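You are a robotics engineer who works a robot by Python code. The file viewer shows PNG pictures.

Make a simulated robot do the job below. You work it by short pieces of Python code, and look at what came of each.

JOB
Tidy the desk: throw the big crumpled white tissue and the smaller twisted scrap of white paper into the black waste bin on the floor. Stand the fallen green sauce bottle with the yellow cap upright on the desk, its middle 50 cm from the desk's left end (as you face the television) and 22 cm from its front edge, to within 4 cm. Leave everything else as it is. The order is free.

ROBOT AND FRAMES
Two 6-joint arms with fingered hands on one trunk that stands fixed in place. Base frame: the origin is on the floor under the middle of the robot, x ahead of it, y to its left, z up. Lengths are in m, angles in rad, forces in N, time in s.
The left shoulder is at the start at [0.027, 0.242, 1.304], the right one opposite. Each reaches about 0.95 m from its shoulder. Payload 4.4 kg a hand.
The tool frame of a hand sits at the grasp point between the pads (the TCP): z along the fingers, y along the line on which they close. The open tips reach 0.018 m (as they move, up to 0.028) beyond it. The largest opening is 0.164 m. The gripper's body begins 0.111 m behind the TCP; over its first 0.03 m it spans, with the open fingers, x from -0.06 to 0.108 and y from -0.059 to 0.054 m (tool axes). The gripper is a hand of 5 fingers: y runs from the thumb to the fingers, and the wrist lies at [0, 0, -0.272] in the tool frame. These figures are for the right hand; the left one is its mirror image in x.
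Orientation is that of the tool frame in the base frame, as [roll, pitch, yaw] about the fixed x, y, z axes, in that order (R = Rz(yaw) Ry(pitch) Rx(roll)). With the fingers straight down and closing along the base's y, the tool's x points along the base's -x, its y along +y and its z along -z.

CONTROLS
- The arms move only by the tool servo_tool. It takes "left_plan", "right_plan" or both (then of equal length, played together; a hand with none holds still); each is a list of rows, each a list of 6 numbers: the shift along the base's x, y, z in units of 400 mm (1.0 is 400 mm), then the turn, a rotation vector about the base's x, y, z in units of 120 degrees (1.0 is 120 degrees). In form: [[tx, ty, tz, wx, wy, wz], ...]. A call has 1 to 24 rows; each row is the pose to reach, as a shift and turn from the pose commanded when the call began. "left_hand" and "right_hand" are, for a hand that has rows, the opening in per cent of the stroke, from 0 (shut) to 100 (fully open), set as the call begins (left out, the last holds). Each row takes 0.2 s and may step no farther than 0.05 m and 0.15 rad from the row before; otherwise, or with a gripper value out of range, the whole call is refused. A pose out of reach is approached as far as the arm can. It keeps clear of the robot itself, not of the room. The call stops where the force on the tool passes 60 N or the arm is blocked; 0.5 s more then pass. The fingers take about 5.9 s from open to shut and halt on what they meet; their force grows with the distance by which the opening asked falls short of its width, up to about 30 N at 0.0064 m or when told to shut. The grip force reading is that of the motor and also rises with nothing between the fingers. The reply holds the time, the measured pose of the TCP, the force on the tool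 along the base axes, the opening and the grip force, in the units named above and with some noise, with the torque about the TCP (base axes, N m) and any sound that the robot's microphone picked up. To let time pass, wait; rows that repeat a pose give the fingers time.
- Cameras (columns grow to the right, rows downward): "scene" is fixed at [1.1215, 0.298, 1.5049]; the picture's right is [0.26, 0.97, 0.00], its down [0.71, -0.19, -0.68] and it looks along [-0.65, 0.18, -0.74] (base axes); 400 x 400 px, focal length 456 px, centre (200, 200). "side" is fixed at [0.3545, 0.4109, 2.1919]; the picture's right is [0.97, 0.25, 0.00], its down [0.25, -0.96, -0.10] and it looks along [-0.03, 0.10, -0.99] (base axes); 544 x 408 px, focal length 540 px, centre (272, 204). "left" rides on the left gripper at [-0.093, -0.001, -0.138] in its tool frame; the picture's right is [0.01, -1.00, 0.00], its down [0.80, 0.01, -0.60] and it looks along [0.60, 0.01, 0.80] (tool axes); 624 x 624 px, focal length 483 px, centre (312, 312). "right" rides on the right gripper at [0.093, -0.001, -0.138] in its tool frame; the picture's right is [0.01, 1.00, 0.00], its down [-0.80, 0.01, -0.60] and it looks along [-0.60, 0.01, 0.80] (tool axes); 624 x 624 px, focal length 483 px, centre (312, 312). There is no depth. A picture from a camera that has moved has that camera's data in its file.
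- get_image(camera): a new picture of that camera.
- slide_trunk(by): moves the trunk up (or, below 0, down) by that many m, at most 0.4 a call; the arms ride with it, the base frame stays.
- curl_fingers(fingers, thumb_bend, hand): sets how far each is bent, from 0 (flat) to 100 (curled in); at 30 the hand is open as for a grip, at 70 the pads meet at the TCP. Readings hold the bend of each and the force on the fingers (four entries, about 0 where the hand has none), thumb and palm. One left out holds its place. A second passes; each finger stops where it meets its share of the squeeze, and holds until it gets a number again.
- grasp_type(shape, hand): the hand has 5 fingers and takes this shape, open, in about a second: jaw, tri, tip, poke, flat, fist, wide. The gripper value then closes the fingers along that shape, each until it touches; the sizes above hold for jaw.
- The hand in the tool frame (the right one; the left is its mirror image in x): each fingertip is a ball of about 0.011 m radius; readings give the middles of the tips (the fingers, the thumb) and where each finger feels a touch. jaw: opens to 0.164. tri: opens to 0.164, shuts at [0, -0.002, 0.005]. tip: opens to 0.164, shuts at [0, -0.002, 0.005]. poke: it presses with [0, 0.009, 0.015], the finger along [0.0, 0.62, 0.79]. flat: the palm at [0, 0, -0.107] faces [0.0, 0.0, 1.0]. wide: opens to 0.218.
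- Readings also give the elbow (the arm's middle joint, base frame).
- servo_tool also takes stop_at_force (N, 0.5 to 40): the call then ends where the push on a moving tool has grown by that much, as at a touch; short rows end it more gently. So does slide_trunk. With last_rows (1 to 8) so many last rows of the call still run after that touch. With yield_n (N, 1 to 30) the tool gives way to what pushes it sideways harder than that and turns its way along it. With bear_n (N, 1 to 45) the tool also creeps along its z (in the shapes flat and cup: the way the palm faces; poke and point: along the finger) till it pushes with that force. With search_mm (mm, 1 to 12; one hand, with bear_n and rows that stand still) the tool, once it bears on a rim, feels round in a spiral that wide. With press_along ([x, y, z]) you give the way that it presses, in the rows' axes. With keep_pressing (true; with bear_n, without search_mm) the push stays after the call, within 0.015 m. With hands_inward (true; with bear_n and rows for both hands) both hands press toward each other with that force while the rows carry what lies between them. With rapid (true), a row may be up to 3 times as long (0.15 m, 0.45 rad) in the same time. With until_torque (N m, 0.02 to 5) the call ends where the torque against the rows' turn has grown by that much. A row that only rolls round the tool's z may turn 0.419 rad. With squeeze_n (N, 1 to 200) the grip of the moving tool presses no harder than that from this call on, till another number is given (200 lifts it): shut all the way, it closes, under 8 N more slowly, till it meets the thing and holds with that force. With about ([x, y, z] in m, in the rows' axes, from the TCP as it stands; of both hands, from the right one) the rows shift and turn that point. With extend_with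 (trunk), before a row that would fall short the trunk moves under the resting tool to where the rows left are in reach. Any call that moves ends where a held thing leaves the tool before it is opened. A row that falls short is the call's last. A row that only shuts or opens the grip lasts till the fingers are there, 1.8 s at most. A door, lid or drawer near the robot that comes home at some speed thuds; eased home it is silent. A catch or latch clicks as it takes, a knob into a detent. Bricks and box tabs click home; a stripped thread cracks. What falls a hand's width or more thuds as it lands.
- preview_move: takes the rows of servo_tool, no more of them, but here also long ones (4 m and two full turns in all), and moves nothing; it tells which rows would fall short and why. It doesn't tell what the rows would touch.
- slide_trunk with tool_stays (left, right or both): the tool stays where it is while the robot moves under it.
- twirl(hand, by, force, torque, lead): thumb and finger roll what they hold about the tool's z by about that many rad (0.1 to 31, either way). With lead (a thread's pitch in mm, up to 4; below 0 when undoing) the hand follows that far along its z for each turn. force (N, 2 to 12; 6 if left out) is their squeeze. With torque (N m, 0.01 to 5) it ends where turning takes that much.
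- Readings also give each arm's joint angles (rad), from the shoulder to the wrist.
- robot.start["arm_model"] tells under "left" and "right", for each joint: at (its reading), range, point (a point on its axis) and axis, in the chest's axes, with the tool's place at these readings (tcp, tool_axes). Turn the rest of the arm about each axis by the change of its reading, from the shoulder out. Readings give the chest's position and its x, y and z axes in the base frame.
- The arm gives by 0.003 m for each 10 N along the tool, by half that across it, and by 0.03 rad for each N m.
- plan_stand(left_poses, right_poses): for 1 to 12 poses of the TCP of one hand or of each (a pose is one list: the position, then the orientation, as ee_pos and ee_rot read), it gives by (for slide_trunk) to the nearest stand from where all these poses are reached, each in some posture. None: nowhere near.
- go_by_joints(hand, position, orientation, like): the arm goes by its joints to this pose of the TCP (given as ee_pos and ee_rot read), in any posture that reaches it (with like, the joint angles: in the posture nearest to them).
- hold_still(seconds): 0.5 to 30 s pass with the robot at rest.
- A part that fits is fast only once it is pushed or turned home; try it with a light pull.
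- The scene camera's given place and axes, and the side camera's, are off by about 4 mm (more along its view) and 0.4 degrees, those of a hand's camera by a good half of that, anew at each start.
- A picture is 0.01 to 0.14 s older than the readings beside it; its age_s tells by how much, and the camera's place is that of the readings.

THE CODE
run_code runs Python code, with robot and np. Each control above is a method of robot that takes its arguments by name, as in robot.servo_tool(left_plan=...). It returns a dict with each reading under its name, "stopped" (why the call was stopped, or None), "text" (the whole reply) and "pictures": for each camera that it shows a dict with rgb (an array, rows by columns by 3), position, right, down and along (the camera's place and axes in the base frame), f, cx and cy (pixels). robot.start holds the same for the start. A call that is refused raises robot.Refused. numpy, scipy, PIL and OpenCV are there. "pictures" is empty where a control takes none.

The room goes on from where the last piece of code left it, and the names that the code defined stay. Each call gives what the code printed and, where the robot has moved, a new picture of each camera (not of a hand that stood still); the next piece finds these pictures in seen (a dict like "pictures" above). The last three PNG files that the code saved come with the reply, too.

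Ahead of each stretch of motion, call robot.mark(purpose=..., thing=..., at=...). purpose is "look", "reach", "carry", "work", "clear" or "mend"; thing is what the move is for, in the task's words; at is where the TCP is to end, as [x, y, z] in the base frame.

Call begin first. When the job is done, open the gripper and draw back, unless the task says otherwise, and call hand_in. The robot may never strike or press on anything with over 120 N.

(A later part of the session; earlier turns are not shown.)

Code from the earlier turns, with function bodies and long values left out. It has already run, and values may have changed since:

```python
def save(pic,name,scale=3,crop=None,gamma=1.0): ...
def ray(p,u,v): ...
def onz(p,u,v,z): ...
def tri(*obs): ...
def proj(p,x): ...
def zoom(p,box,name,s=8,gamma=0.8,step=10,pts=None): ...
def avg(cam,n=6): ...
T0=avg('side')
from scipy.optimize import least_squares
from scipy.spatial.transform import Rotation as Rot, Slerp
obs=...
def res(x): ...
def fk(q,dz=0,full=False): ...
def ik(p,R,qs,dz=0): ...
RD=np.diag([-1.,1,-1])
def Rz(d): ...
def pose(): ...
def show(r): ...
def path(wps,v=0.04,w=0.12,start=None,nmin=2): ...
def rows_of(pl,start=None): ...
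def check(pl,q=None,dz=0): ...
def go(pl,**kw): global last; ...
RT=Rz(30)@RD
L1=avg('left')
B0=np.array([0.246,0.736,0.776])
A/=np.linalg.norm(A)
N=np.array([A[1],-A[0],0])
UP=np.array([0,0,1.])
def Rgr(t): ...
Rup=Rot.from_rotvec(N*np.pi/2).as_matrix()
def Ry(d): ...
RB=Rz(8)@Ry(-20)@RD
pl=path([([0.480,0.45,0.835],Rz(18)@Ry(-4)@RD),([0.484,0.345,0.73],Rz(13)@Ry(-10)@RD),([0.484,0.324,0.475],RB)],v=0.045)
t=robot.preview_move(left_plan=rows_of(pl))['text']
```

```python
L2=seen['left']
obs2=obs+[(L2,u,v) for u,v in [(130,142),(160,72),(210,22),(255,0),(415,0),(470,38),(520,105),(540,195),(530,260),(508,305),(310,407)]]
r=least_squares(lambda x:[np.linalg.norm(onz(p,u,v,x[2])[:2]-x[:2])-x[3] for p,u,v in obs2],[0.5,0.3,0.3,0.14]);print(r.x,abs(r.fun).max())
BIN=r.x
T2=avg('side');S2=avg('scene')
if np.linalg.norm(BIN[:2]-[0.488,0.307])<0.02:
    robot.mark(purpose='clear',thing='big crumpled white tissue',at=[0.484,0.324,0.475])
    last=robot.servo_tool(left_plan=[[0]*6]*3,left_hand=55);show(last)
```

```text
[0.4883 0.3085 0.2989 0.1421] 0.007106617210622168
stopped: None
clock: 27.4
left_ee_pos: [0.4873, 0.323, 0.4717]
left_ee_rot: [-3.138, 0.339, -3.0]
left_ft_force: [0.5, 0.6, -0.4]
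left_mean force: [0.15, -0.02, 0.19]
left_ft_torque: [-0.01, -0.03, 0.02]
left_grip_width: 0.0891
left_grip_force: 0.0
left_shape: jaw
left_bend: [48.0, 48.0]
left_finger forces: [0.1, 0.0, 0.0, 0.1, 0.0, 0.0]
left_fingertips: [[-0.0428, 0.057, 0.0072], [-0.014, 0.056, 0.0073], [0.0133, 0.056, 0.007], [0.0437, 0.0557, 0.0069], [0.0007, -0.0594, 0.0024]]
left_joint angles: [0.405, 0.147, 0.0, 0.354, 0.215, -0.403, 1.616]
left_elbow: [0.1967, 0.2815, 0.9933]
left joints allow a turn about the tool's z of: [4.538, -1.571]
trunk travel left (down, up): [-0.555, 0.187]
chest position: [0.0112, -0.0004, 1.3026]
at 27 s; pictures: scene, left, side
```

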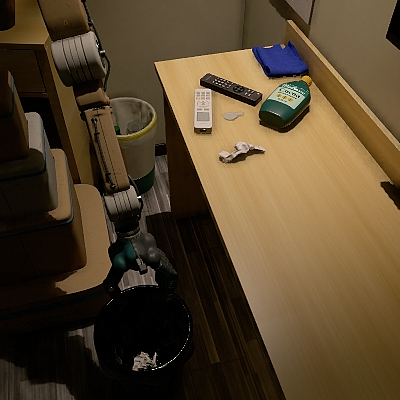

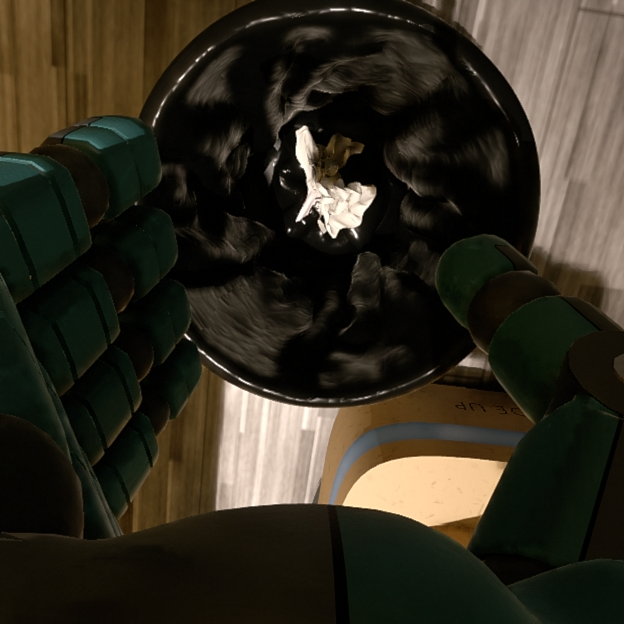

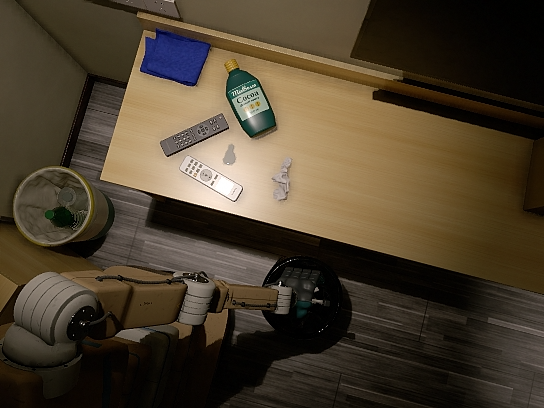

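```python
RS=Rz(-88)@RD
pl=path([([0.47,0.335,0.70],Rz(-25)@Ry(-8)@RD),([0.43,0.42,0.835],Rz(-52)@Ry(-3)@RD),([0.345,0.59,0.85],Rz(-83)@RD),([0.328,0.625,0.825],RS)],v=0.046,w=0.135)
check(pl);t=robot.preview_move(left_plan=rows_of(pl))['text'];print(t)
if t.startswith('every'):
    robot.mark(purpose='reach',thing='smaller twisted scrap of white paper',at=[0.328,0.625,0.771])
    go(pl)
```

```text
[0.4872 0.3231 0.49  ] [ 0.35  0.15  0.    0.53  0.21 -0.54  1.58] 0.0 elbow [0.17 0.29 0.98]
[0.4862 0.3236 0.5266] [ 0.24  0.17  0.    0.84  0.21 -0.77  1.51] 0.0 elbow [0.14 0.3  0.97]
[0.4836 0.3252 0.5723] [ 0.17  0.2   0.    1.09  0.24 -1.    1.41] 0.0 elbow [0.11 0.31 0.97]
[0.4797 0.3277 0.6178] [ 0.15  0.23  0.    1.27  0.28 -1.19  1.32] 0.0 elbow [0.11 0.32 0.97]
[0.4747 0.3313 0.6632] [ 0.14  0.27  0.    1.41  0.33 -1.38  1.23] 0.0 elbow [0.1  0.34 0.97]
[0.4689 0.3361 0.7078] [ 0.16  0.32  0.    1.52  0.38 -1.54  1.14] 0.0 elbow [0.11 0.35 0.98]
[0.4614 0.3497 0.7508] [ 0.16  0.4   0.    1.63  0.46 -1.67  1.07] 0.0 elbow [0.11 0.38 0.99]
[0.452  0.3708 0.7902] [ 0.16  0.5   0.    1.71  0.56 -1.76  1.  ] 0.0 elbow [0.11 0.41 1.  ]
[0.4397 0.399  0.8235] [ 0.16  0.62  0.    1.76  0.69 -1.81  0.92] 0.0 elbow [0.11 0.44 1.02]
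[0.4249 0.4304 0.8371] [ 0.14  0.73  0.    1.76  0.79 -1.8   0.8 ] 0.0 elbow [0.1  0.48 1.05]
[0.4056 0.4693 0.8428] [ 0.08  0.85  0.    1.76  0.9  -1.73  0.66] 0.0 elbow [0.08 0.51 1.07]
[0.3851 0.51   0.8467] [ 0.01  0.98  0.    1.73  1.   -1.65  0.51] 0.0 elbow [0.05 0.54 1.11]
[0.3645 0.5508 0.8491] [-0.06  1.09  0.    1.69  1.1  -1.56  0.34] 0.0 elbow [0.04 0.56 1.14]
[0.3444 0.5913 0.8499] [-0.13  1.19  0.    1.64  1.18 -1.46  0.14] 0.0 elbow [0.02 0.57 1.17]
[0.333  0.6147 0.835 ] [-0.16  1.19  0.    1.57  1.19 -1.41  0.02] 0.0 elbow [0.01 0.57 1.17]
[0.328 0.625 0.825] [-0.16  1.18  0.    1.53  1.19 -1.39 -0.05] 0.0 elbow [0.01 0.57 1.17]
every row is in reach
left fingertips at the last pose, as now bent (base frame): [[0.384, 0.585, 0.821], [0.383, 0.614, 0.82], [0.382, 0.642, 0.82], [0.381, 0.671, 0.82], [0.267, 0.624, 0.824]]
stopped: None
clock: 31.1
left_ee_pos: [0.3264, 0.627, 0.8251]
left_ee_rot: [3.141, 0.007, 1.611]
left_ft_force: [0.9, -1.4, 1.1]
left_ft_torque: [0.0, 0.0, -0.01]
left_grip_width: 0.0891
left_grip_force: 0.0
left_shape: jaw
left_bend: [48.0, 48.0]
left_finger forces: [0.0, 0.1, 0.1, 0.1, 0.0, 0.1]
left_fingertips: [[-0.0428, 0.057, 0.0072], [-0.014, 0.056, 0.0073], [0.0133, 0.056, 0.007], [0.0437, 0.0557, 0.0069], [0.0007, -0.0594, 0.0024]]
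left_joint angles: [-0.195, 1.213, 0.0, 1.559, 1.227, -1.365, -0.031]
left_elbow: [0.0043, 0.5751, 1.1751]
left joints allow a turn about the tool's z of: [2.967, -2.967]
trunk travel left (down, up): [-0.555, 0.187]
chest position: [0.0093, 0.0033, 1.3018]
at 31 s; pictures: scene, left, side
```

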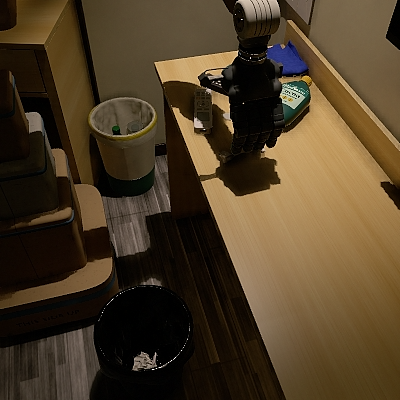

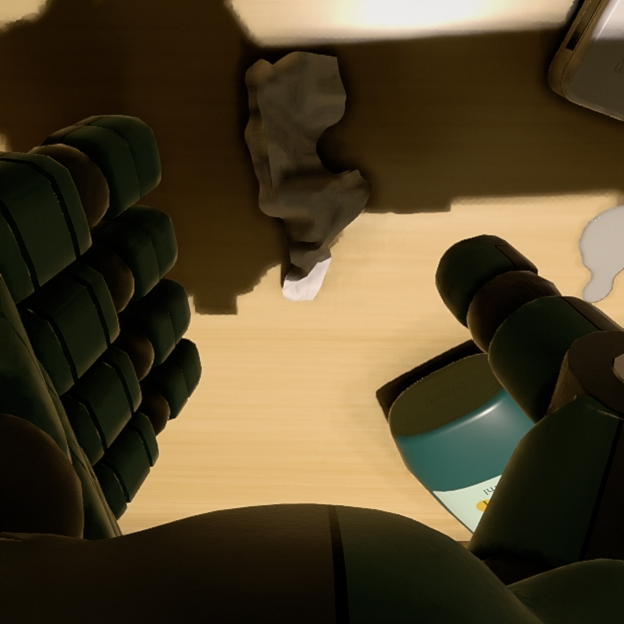

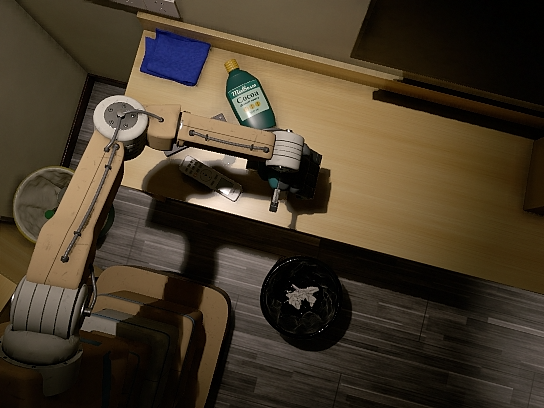

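```python
L3=avg('left')
for uv in [(245,75),(337,57),(345,110),(318,148),(368,188),(260,205),(247,130),(330,250),(288,250),(300,300)]:
    print(uv,onz(L3,*uv,0.76))
print(tri((L3,368,188),(T0,271.5,179),(L1,185,391)),tri((L3,262,210),(L1,196,341)))
zoom(L3,(200,20,420,320),'a.png',s=4,gamma=0.5,step=20)
zoom(L3,(360,320,560,540),'b.png',s=5,gamma=0.6,step=20,pts=[B0+N*0.038*np.cos(a)+UP*0.02*np.sin(a) for a in np.linspace(0,6.28,24)])
```

```text
(245, 75) [0.3546 0.5721 0.76  ]
(337, 57) [0.3192 0.5648 0.76  ]
(345, 110) [0.3149 0.5838 0.76  ]
(318, 148) [0.3252 0.5994 0.76  ]
(368, 188) [0.3024 0.6164 0.76  ]
(260, 205) [0.3507 0.6259 0.76  ]
(247, 130) [0.3549 0.5928 0.76  ]
(330, 250) [0.3177 0.6481 0.76  ]
(288, 250) [0.338  0.6487 0.76  ]
(300, 300) [0.3318 0.678  0.76  ]
(array([0.2989, 0.6209, 0.7582]), [0.0047, 0.001, 0.0043]) (array([0.3478, 0.6313, 0.7619]), [0.0041, 0.0041])
at 31 s; pictures: a.png, b.png
```

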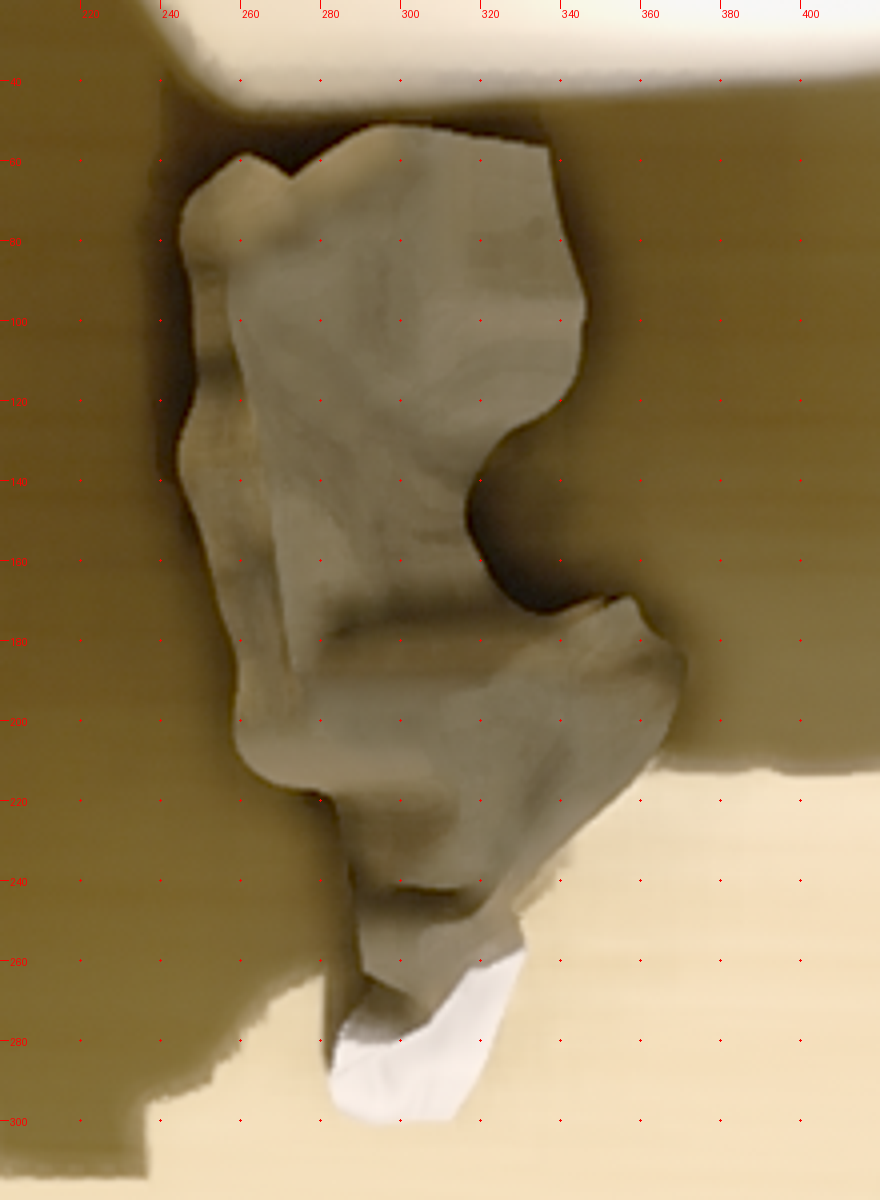

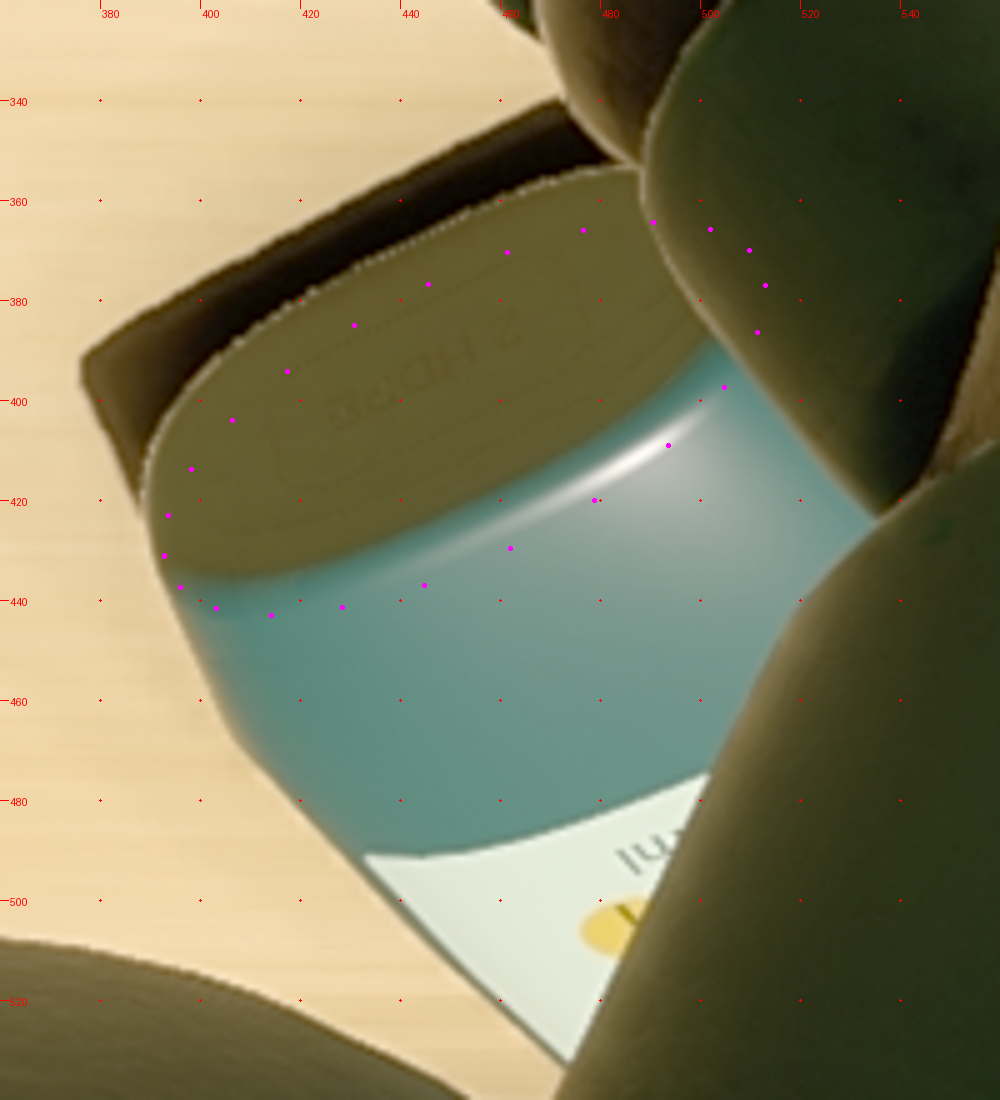

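```python
robot.mark(purpose='reach',thing='smaller twisted scrap of white paper',at=[0.334,0.608,0.769])
go(path([([0.333,0.610,0.79],RS),([0.334,0.608,0.7735],RS)],v=0.025))
go([(np.array([0.334,0.608,z]),RS) for z in np.arange(0.772,0.765,-0.0015)],stop_at_force=2.0)
last=robot.servo_tool(left_plan=[[0]*6]*14,left_hand=0,bear_n=2.0,squeeze_n=12);show(last)
```

```text
stopped: None
clock: 32.4
left_ee_pos: [0.3349, 0.6073, 0.7756]
left_ee_rot: [-3.139, -0.001, 1.601]
left_ft_force: [-0.1, -0.3, 0.2]
left_ft_torque: [0.01, -0.01, 0.0]
left_grip_width: 0.0891
left_grip_force: 0.0
left_shape: jaw
left_bend: [48.0, 48.0]
left_finger forces: [0.0, 0.0, 0.1, 0.0, 0.0, 0.0]
left_fingertips: [[-0.0428, 0.057, 0.0072], [-0.014, 0.056, 0.0073], [0.0133, 0.056, 0.007], [0.0437, 0.0557, 0.0069], [0.0007, -0.0594, 0.0024]]
left_joint angles: [-0.138, 1.037, 0.0, 1.51, 1.045, -1.396, -0.063]
left_elbow: [0.0116, 0.5488, 1.1211]
left joints allow a turn about the tool's z of: [2.793, -2.967]
trunk travel left (down, up): [-0.555, 0.187]
chest position: [0.0095, 0.003, 1.3018]
stopped: stopped in row 5 (left hand): the force on the tool changed by as much as was asked; the commanded pose now lies on the row's line, as far along as the tool got
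clock: 34.0
left_ee_pos: [0.3326, 0.607, 0.7692]
left_ee_rot: [-3.139, -0.001, 1.603]
left_ft_force: [0.5, 0.3, 0.0]
left_ft_torque: [-0.03, 0.04, 0.0]
left_grip_width: 0.0892
left_grip_force: 0.1
left_shape: jaw
left_bend: [48.0, 48.0]
left_finger forces: [0.0, 0.1, 0.0, 0.0, 0.8, 0.0]
left_fingertips: [[-0.0428, 0.057, 0.0072], [-0.014, 0.056, 0.0073], [0.0133, 0.056, 0.007], [0.0437, 0.0557, 0.0069], [0.0007, -0.0594, 0.0024]]
left_touch: [-, -, -, -, [0.0007, -0.0659, 0.0193]]
left_joint angles: [-0.134, 1.025, 0.0, 1.496, 1.035, -1.391, -0.073]
left_elbow: [0.0112, 0.5445, 1.122]
left joints allow a turn about the tool's z of: [2.793, -2.967]
trunk travel left (down, up): [-0.555, 0.187]
chest position: [0.0094, 0.0028, 1.3018]
stopped in row 5 (left hand): the force on the tool changed by as much as was asked; the commanded pose now lies on the row's line, as far along as the tool got
stopped: None
clock: 41.4
left_ee_pos: [0.3325, 0.6076, 0.7701]
left_ee_rot: [-3.139, 0.001, 1.603]
left_ft_force: [0.6, -0.7, 1.3]
left_mean force: [-0.2, -0.1, 1.82]
left_ft_torque: [-0.02, 0.02, 0.01]
left_grip_width: 0.0
left_grip_force: 12.0
left_shape: jaw
left_bend: [72.0, 70.0]
left_finger forces: [0.1, 0.0, 0.0, 0.1, 0.0, 0.0]
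left_fingertips: [[-0.0428, 0.0042, 0.0076], [-0.0144, 0.0037, 0.0073], [0.0144, 0.003, 0.0074], [0.0432, 0.0033, 0.0068], [0.0001, -0.0151, 0.0037]]
left_joint angles: [-0.136, 1.03, 0.0, 1.499, 1.042, -1.391, -0.072]
left_elbow: [0.013, 0.5453, 1.1214]
left joints allow a turn about the tool's z of: [2.793, -2.967]
trunk travel left (down, up): [-0.555, 0.187]
chest position: [0.0094, 0.0028, 1.3018]
at 41 s; pictures: scene, left, side
```

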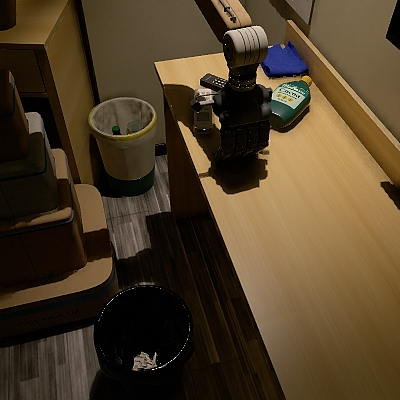

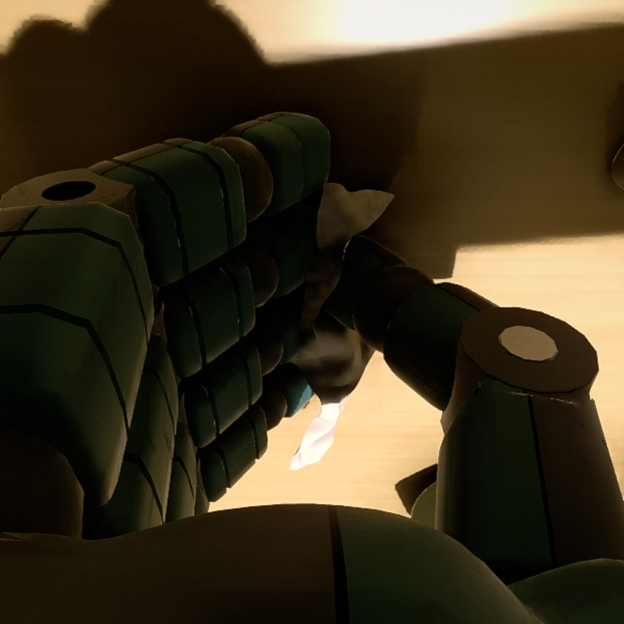

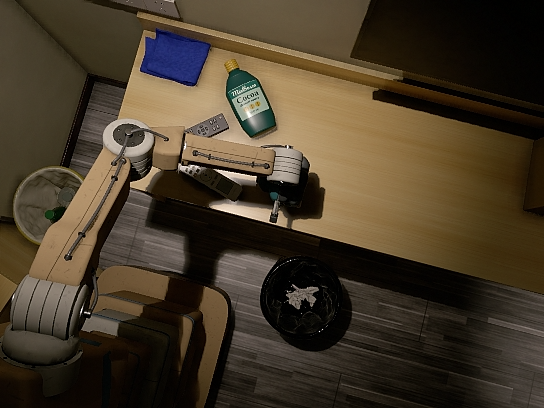

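```python
robot.mark(purpose='carry',thing='smaller twisted scrap of white paper',at=[0.488,0.297,0.478])
go(path([([0.335,0.604,0.80],RS),([0.35,0.575,0.835],RS)],v=0.03))
zoom(avg('left'),(200,100,520,520),'a.png',s=2.5,gamma=0.5,step=40)
```

```text
stopped: None
clock: 42.7
left_ee_pos: [0.3503, 0.5736, 0.8353]
left_ee_rot: [3.136, 0.0, 1.61]
left_ft_force: [0.5, 0.2, 0.2]
left_ft_torque: [0.0, -0.03, 0.0]
left_grip_width: 0.0
left_grip_force: 11.6
left_shape: jaw
left_bend: [72.0, 70.0]
left_finger forces: [0.0, 0.0, 0.0, 0.0, 0.0, 0.0]
left_fingertips: [[-0.0428, 0.0042, 0.0076], [-0.0144, 0.0037, 0.0073], [0.0144, 0.003, 0.0074], [0.0432, 0.0033, 0.0068], [0.0001, -0.0151, 0.0037]]
left_joint angles: [-0.134, 1.141, 0.0, 1.686, 1.129, -1.471, 0.105]
left_elbow: [0.0166, 0.5654, 1.1566]
left joints allow a turn about the tool's z of: [2.967, -2.793]
trunk travel left (down, up): [-0.555, 0.187]
chest position: [0.0106, 0.004, 1.3036]
at 43 s; pictures: scene, left, side, a.png
```

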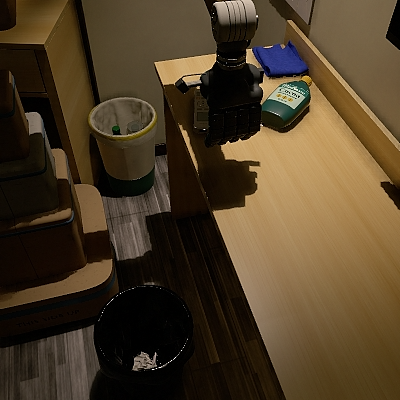

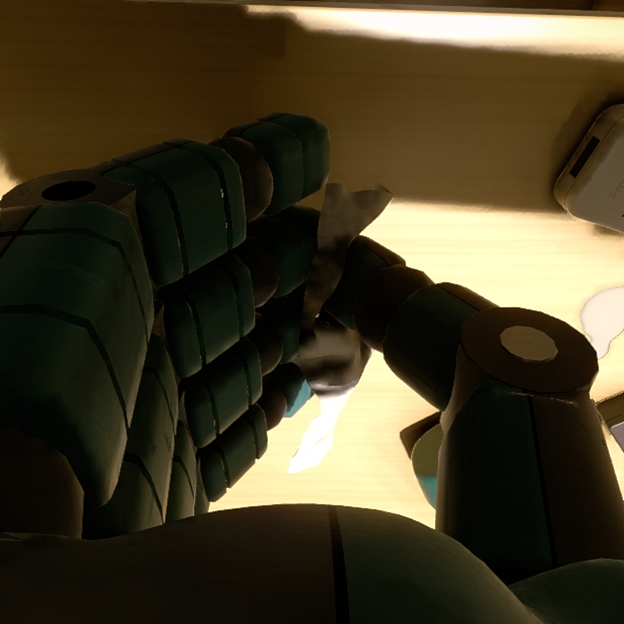

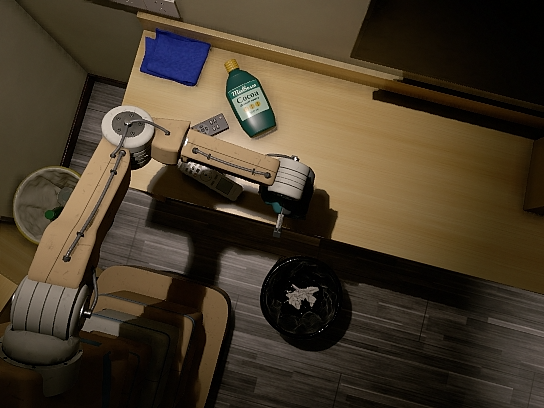

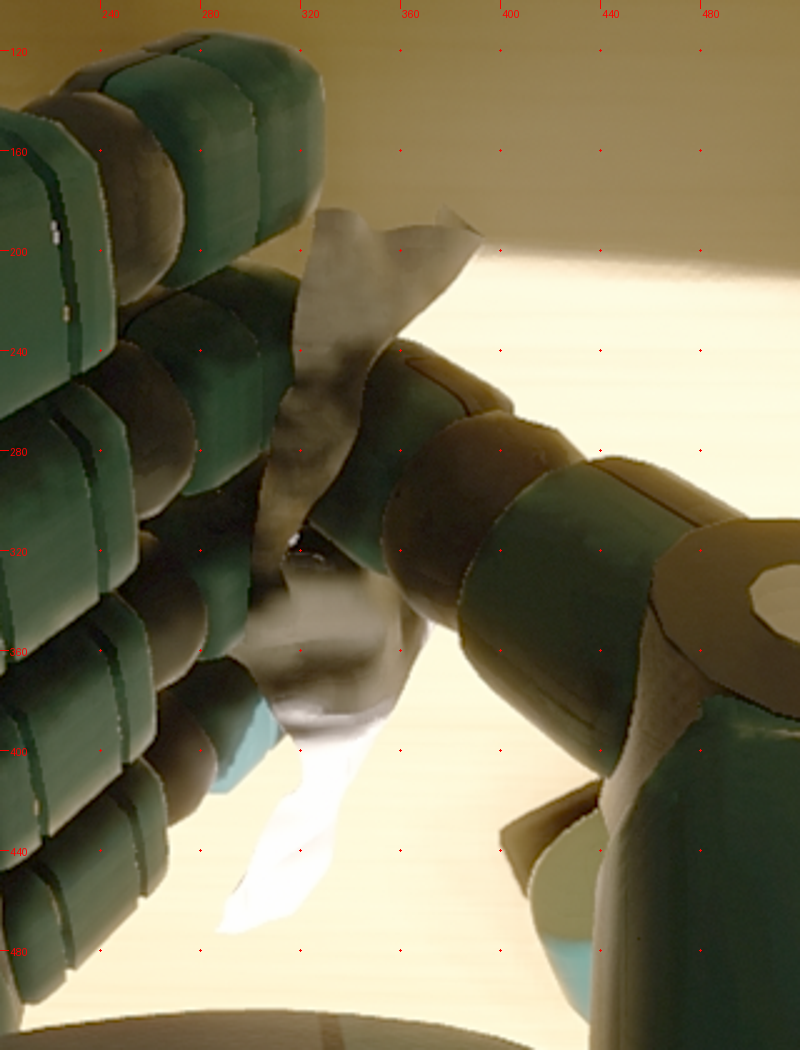

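```python
RB2=Ry(-15)@Rz(-55)@RD
pl=path([([0.43,0.425,0.83],Ry(-3)@Rz(-76)@RD),([0.485,0.32,0.72],Ry(-8)@Rz(-66)@RD),([0.502,0.298,0.495],RB2)],v=0.045)
check(pl[-4:]);t=robot.preview_move(left_plan=rows_of(pl))['text'];print(t)
if t.startswith('every'):
    robot.mark(purpose='carry',thing='smaller twisted scrap of white paper',at=[0.502,0.298,0.495])
    go(pl)
```

```text
[0.4997 0.3008 0.5805] [ 0.24  0.16  0.    1.05  0.17 -1.06  0.53] 0.0 elbow [0.14 0.29 0.97]
[0.5014 0.2987 0.5378] [ 0.3   0.14  0.    0.81  0.18 -0.86  0.54] 0.0 elbow [0.16 0.29 0.98]
[0.5019 0.2981 0.5093] [ 0.38  0.14  0.    0.58  0.21 -0.69  0.54] 0.0 elbow [0.19 0.28 0.99]
[0.502 0.298 0.495] [ 0.47  0.14  0.    0.36  0.25 -0.56  0.51] 0.0 elbow [0.21 0.28 1.  ]
every row is in reach
left fingertips at the last pose, as now bent (base frame): [[0.531, 0.266, 0.495], [0.515, 0.29, 0.491], [0.499, 0.313, 0.487], [0.483, 0.337, 0.483], [0.491, 0.291, 0.488]]
stopped: None
clock: 46.1
left_ee_pos: [0.5021, 0.298, 0.4932]
left_ee_rot: [2.927, 0.147, 2.162]
left_ft_force: [-0.1, -0.3, 0.5]
left_ft_torque: [-0.02, -0.01, 0.03]
left_grip_width: 0.0
left_grip_force: 11.7
left_shape: jaw
left_bend: [72.0, 70.0]
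left_finger forces: [0.1, 0.0, 0.0, 0.0, 0.1, 0.1]
left_fingertips: [[-0.043, 0.0033, 0.0057], [-0.0141, 0.0042, 0.0058], [0.0143, 0.0039, 0.0063], [0.0432, 0.004, 0.0058], [0.0001, -0.0151, 0.0037]]
left_joint angles: [0.415, 0.138, 0.0, 0.473, 0.223, -0.607, 0.527]
left_elbow: [0.1969, 0.2786, 0.9916]
left joints allow a turn about the tool's z of: [3.491, -2.443]
trunk travel left (down, up): [-0.555, 0.187]
chest position: [0.0114, -0.0002, 1.3029]
at 46 s; pictures: scene, left, side
```

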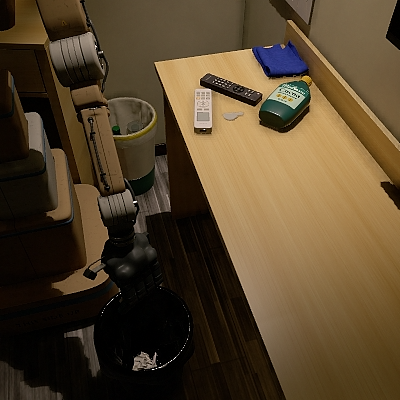

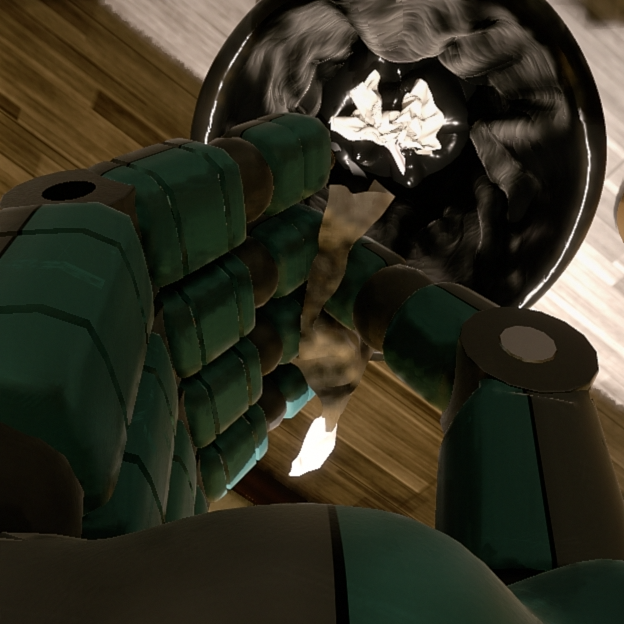

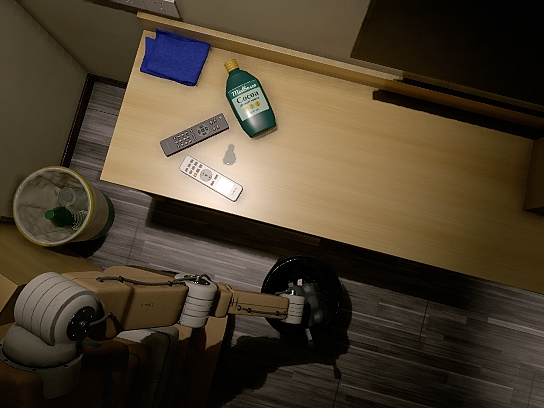

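```python
robot.mark(purpose='clear',thing='smaller twisted scrap of white paper',at=[0.502,0.298,0.495])
last=robot.servo_tool(left_plan=[[0]*6]*2,left_hand=45);show(last)
T3=avg('side',10);S3=avg('scene',10)
zoom(avg('left'),(280,20,520,240),'a.png',s=4,gamma=1.0,step=40)
```

```text
stopped: None
clock: 47.4
left_ee_pos: [0.5017, 0.2983, 0.4932]
left_ee_rot: [2.927, 0.146, 2.161]
left_ft_force: [0.4, 0.1, 0.1]
left_mean force: [-0.15, 0.08, 0.03]
left_ft_torque: [0.01, 0.01, 0.01]
left_grip_width: 0.0729
left_grip_force: 0.0
left_shape: jaw
left_bend: [52.0, 52.0]
left_finger forces: [0.0, 0.1, 0.0, 0.0, 0.0, 0.0]
left_fingertips: [[-0.0428, 0.0477, 0.0059], [-0.0138, 0.0486, 0.006], [0.0134, 0.0481, 0.0061], [0.0425, 0.0487, 0.0063], [-0.0001, -0.0512, 0.0036]]
left_joint angles: [0.417, 0.138, 0.0, 0.471, 0.223, -0.609, 0.529]
left_elbow: [0.1967, 0.2774, 0.9899]
left joints allow a turn about the tool's z of: [3.491, -2.443]
trunk travel left (down, up): [-0.555, 0.187]
chest position: [0.0112, -0.0001, 1.3029]
at 47 s; pictures: scene, left, side, a.png
```

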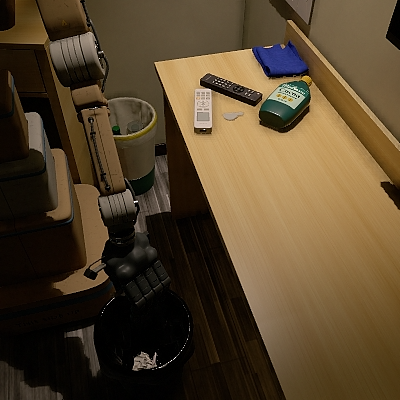

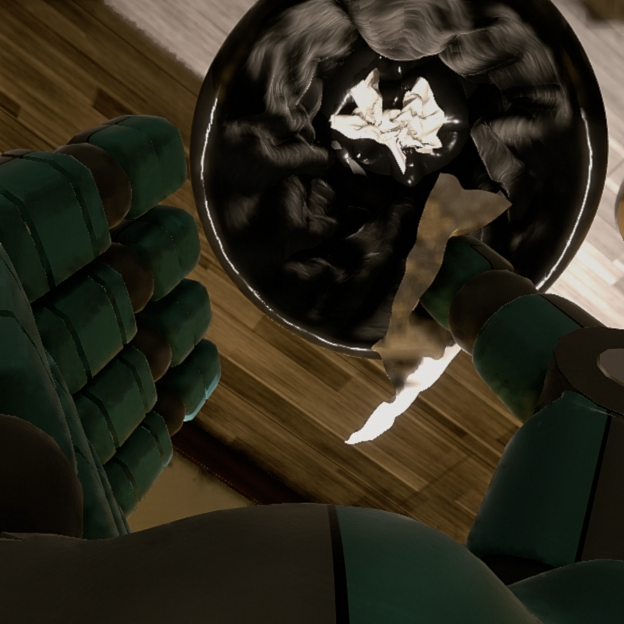

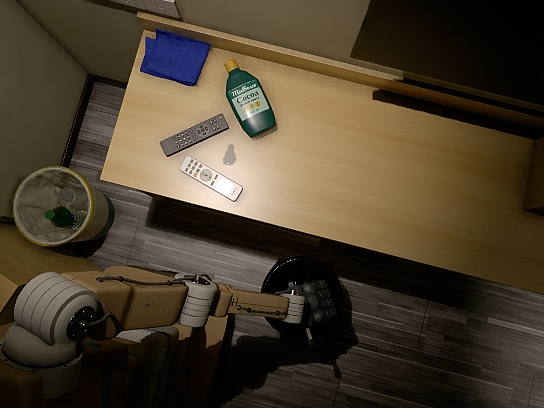

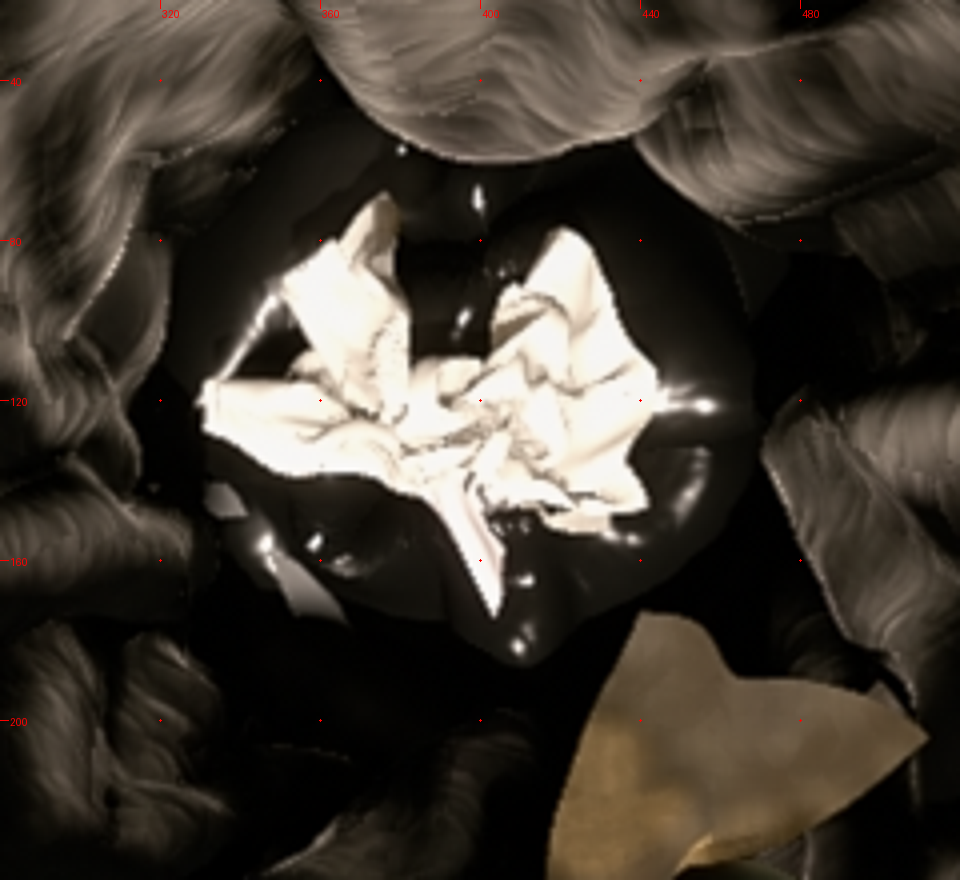

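```python
RB3=Ry(-20)@Rz(15)@RD
pl=path([([0.503,0.335,0.497],Ry(-18)@Rz(-22)@RD),([0.483,0.368,0.487],RB3)],v=0.03,w=0.14)
for i,(p,R) in enumerate(pl):
    yy=-min(0.073,0.045+0.0028*(i+1));print((p+R@[0.02,yy,0])[:2]-BIN[:2])
t=robot.preview_move(left_plan=rows_of(pl))['text'];print(t)
if t.startswith('every'):
    robot.mark(purpose='mend',thing='smaller twisted scrap of white paper',at=[0.483,0.368,0.487])
    go(pl,left_hand=80)
```

```text
[-0.0346 -0.02  ]
[-0.0343 -0.02  ]
[-0.0324 -0.0201]
[-0.0293 -0.0205]
[-0.025 -0.021]
[-0.0202 -0.0214]
[-0.0163 -0.0213]
[-0.0127 -0.0205]
[-0.0093 -0.0188]
[-0.0068 -0.0181]
[-0.0057 -0.0161]
every row is in reach
left fingertips at the last pose, as now bent (base frame): [[0.512, 0.426, 0.493], [0.486, 0.419, 0.483], [0.461, 0.411, 0.474], [0.435, 0.404, 0.465], [0.497, 0.32, 0.49]]
stopped: None
clock: 50.7
left_ee_pos: [0.4819, 0.3688, 0.4887]
left_ee_rot: [-3.05, 0.332, -2.86]
left_ft_force: [-0.4, -0.2, 0.4]
left_ft_torque: [0.0, 0.02, 0.01]
left_grip_width: 0.1326
left_grip_force: 0.0
left_shape: jaw
left_bend: [38.0, 38.0]
left_finger forces: [0.0, 0.0, 0.0, 0.0, 0.0, 0.0]
left_fingertips: [[-0.0423, 0.0771, 0.007], [-0.0143, 0.0768, 0.007], [0.0139, 0.0772, 0.007], [0.0431, 0.0775, 0.0072], [-0.0003, -0.0787, 0.0039]]
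left_joint angles: [0.314, 0.232, 0.0, 0.532, 0.438, -0.513, 1.553]
left_elbow: [0.1665, 0.313, 0.9841]
left joints allow a turn about the tool's z of: [4.538, -1.396]
trunk travel left (down, up): [-0.555, 0.187]
chest position: [0.0111, 0.001, 1.303]
at 51 s; pictures: scene, left, side
```

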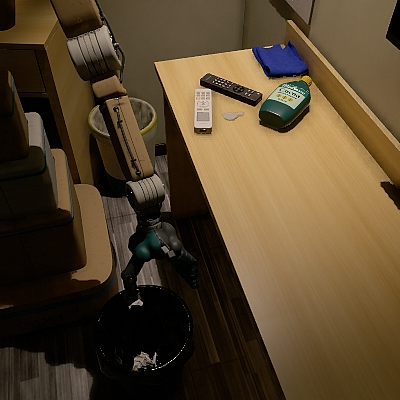

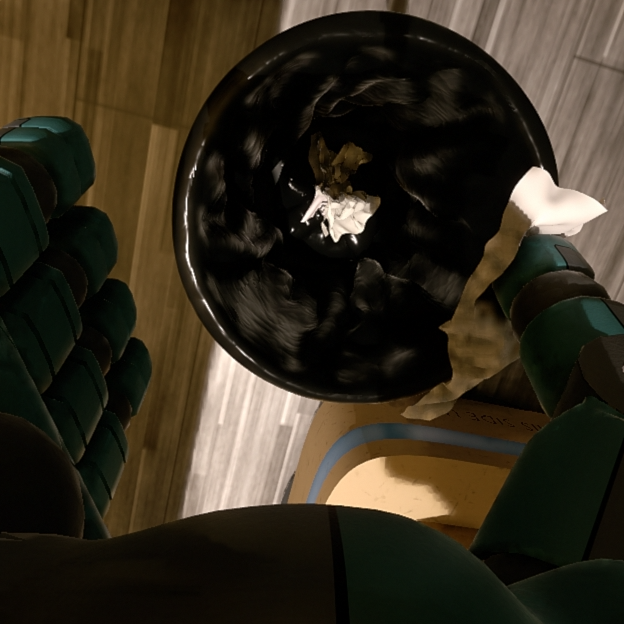

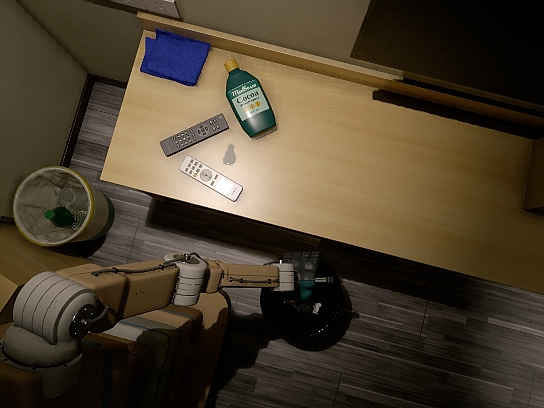

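```python
L4=avg('left',10);S4=avg('scene',16);T4=avg('side',16)
zoom(L4,(380,140,624,440),'a.png',s=4,gamma=0.5,step=40)
zoom(S4,(100,220,210,330),'b.png',s=9,gamma=0.45,step=20)
zoom(T4,(270,240,350,330),'c.png',s=10,gamma=0.45,step=20)
```

```text
at 51 s; pictures: a.png, b.png, c.png
```

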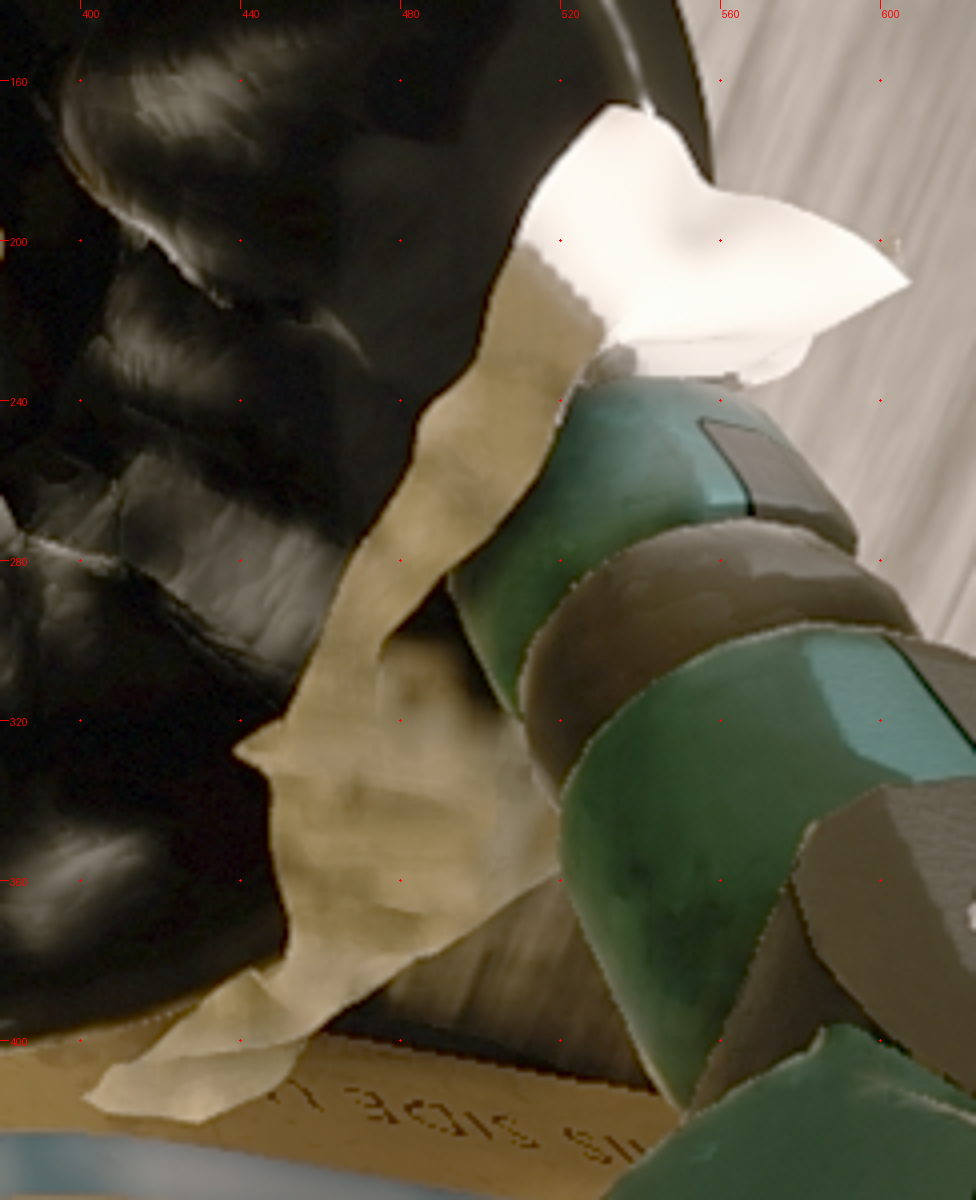

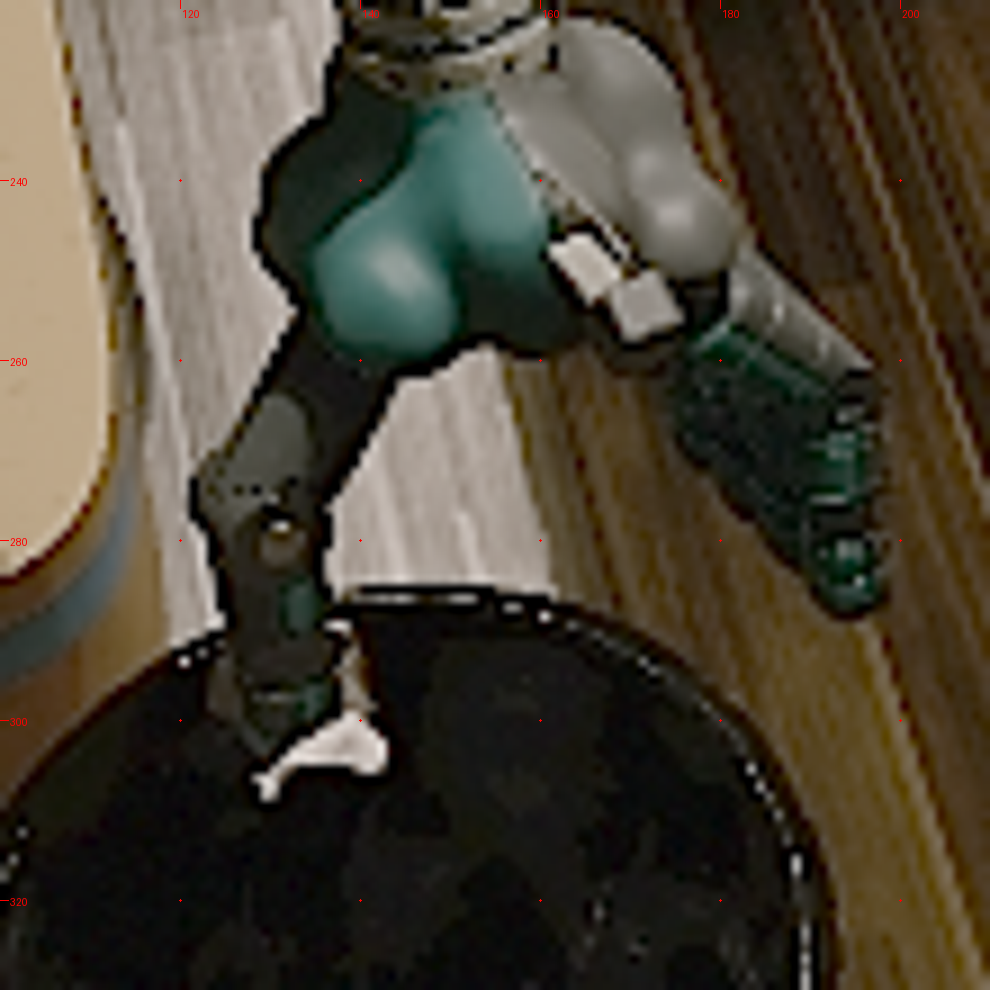

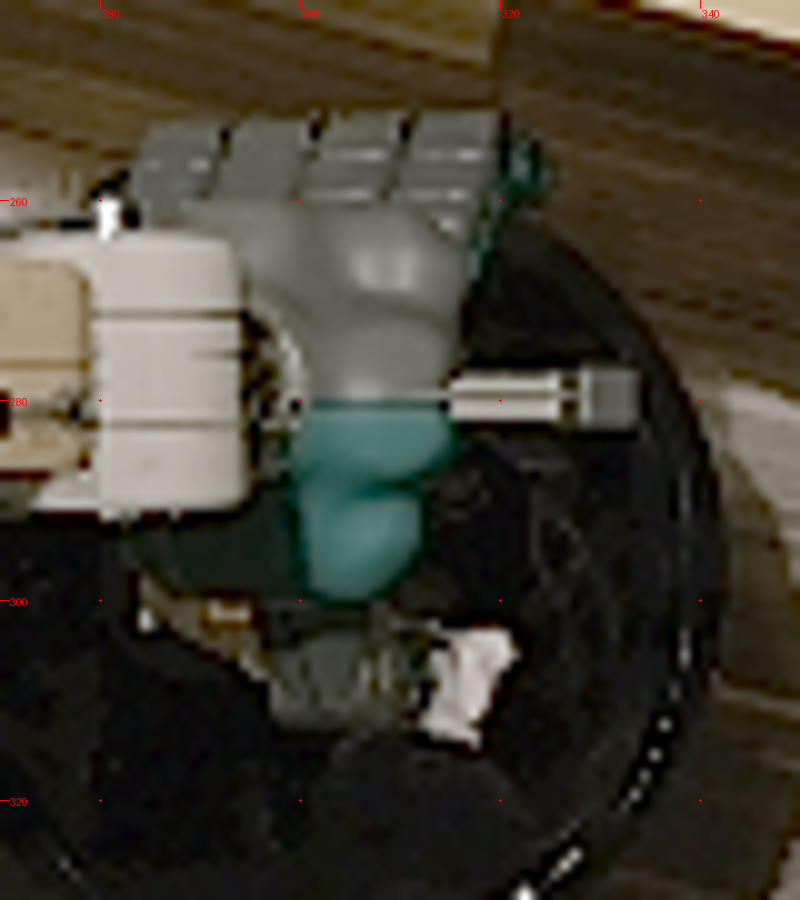

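```python
robot.mark(purpose='mend',thing='smaller twisted scrap of white paper',at=[0.483,0.368,0.487])
last=robot.curl_fingers(fingers=92,hand='left');show(last)
zoom(avg('scene',16),(100,220,210,330),'b.png',s=9,gamma=0.45,step=20)
```

```text
stopped: None
clock: 51.9
left_ee_pos: [0.4821, 0.3685, 0.4888]
left_ee_rot: [-3.05, 0.332, -2.86]
left_ft_force: [0.5, -0.4, 0.9]
left_mean force: [-0.09, -0.13, 0.32]
left_ft_torque: [-0.03, 0.01, 0.01]
left_grip_width: 0.1243
left_grip_force: 0.1
left_shape: fingers
left_bend: [49.0, 38.0]
left_finger forces: [0.0, 0.0, 0.1, 0.1, 0.0, 0.0]
left_fingertips: [[-0.0432, 0.0526, 0.0091], [-0.015, 0.0531, 0.0094], [0.014, 0.0528, 0.0091], [0.0425, 0.0527, 0.0089], [-0.0003, -0.0787, 0.0039]]
left_joint angles: [0.312, 0.234, 0.0, 0.538, 0.438, -0.517, 1.555]
left_elbow: [0.1665, 0.313, 0.9841]
trunk travel left (down, up): [-0.555, 0.187]
chest position: [0.0111, 0.001, 1.303]
at 52 s; pictures: scene, left, side, b.png
```

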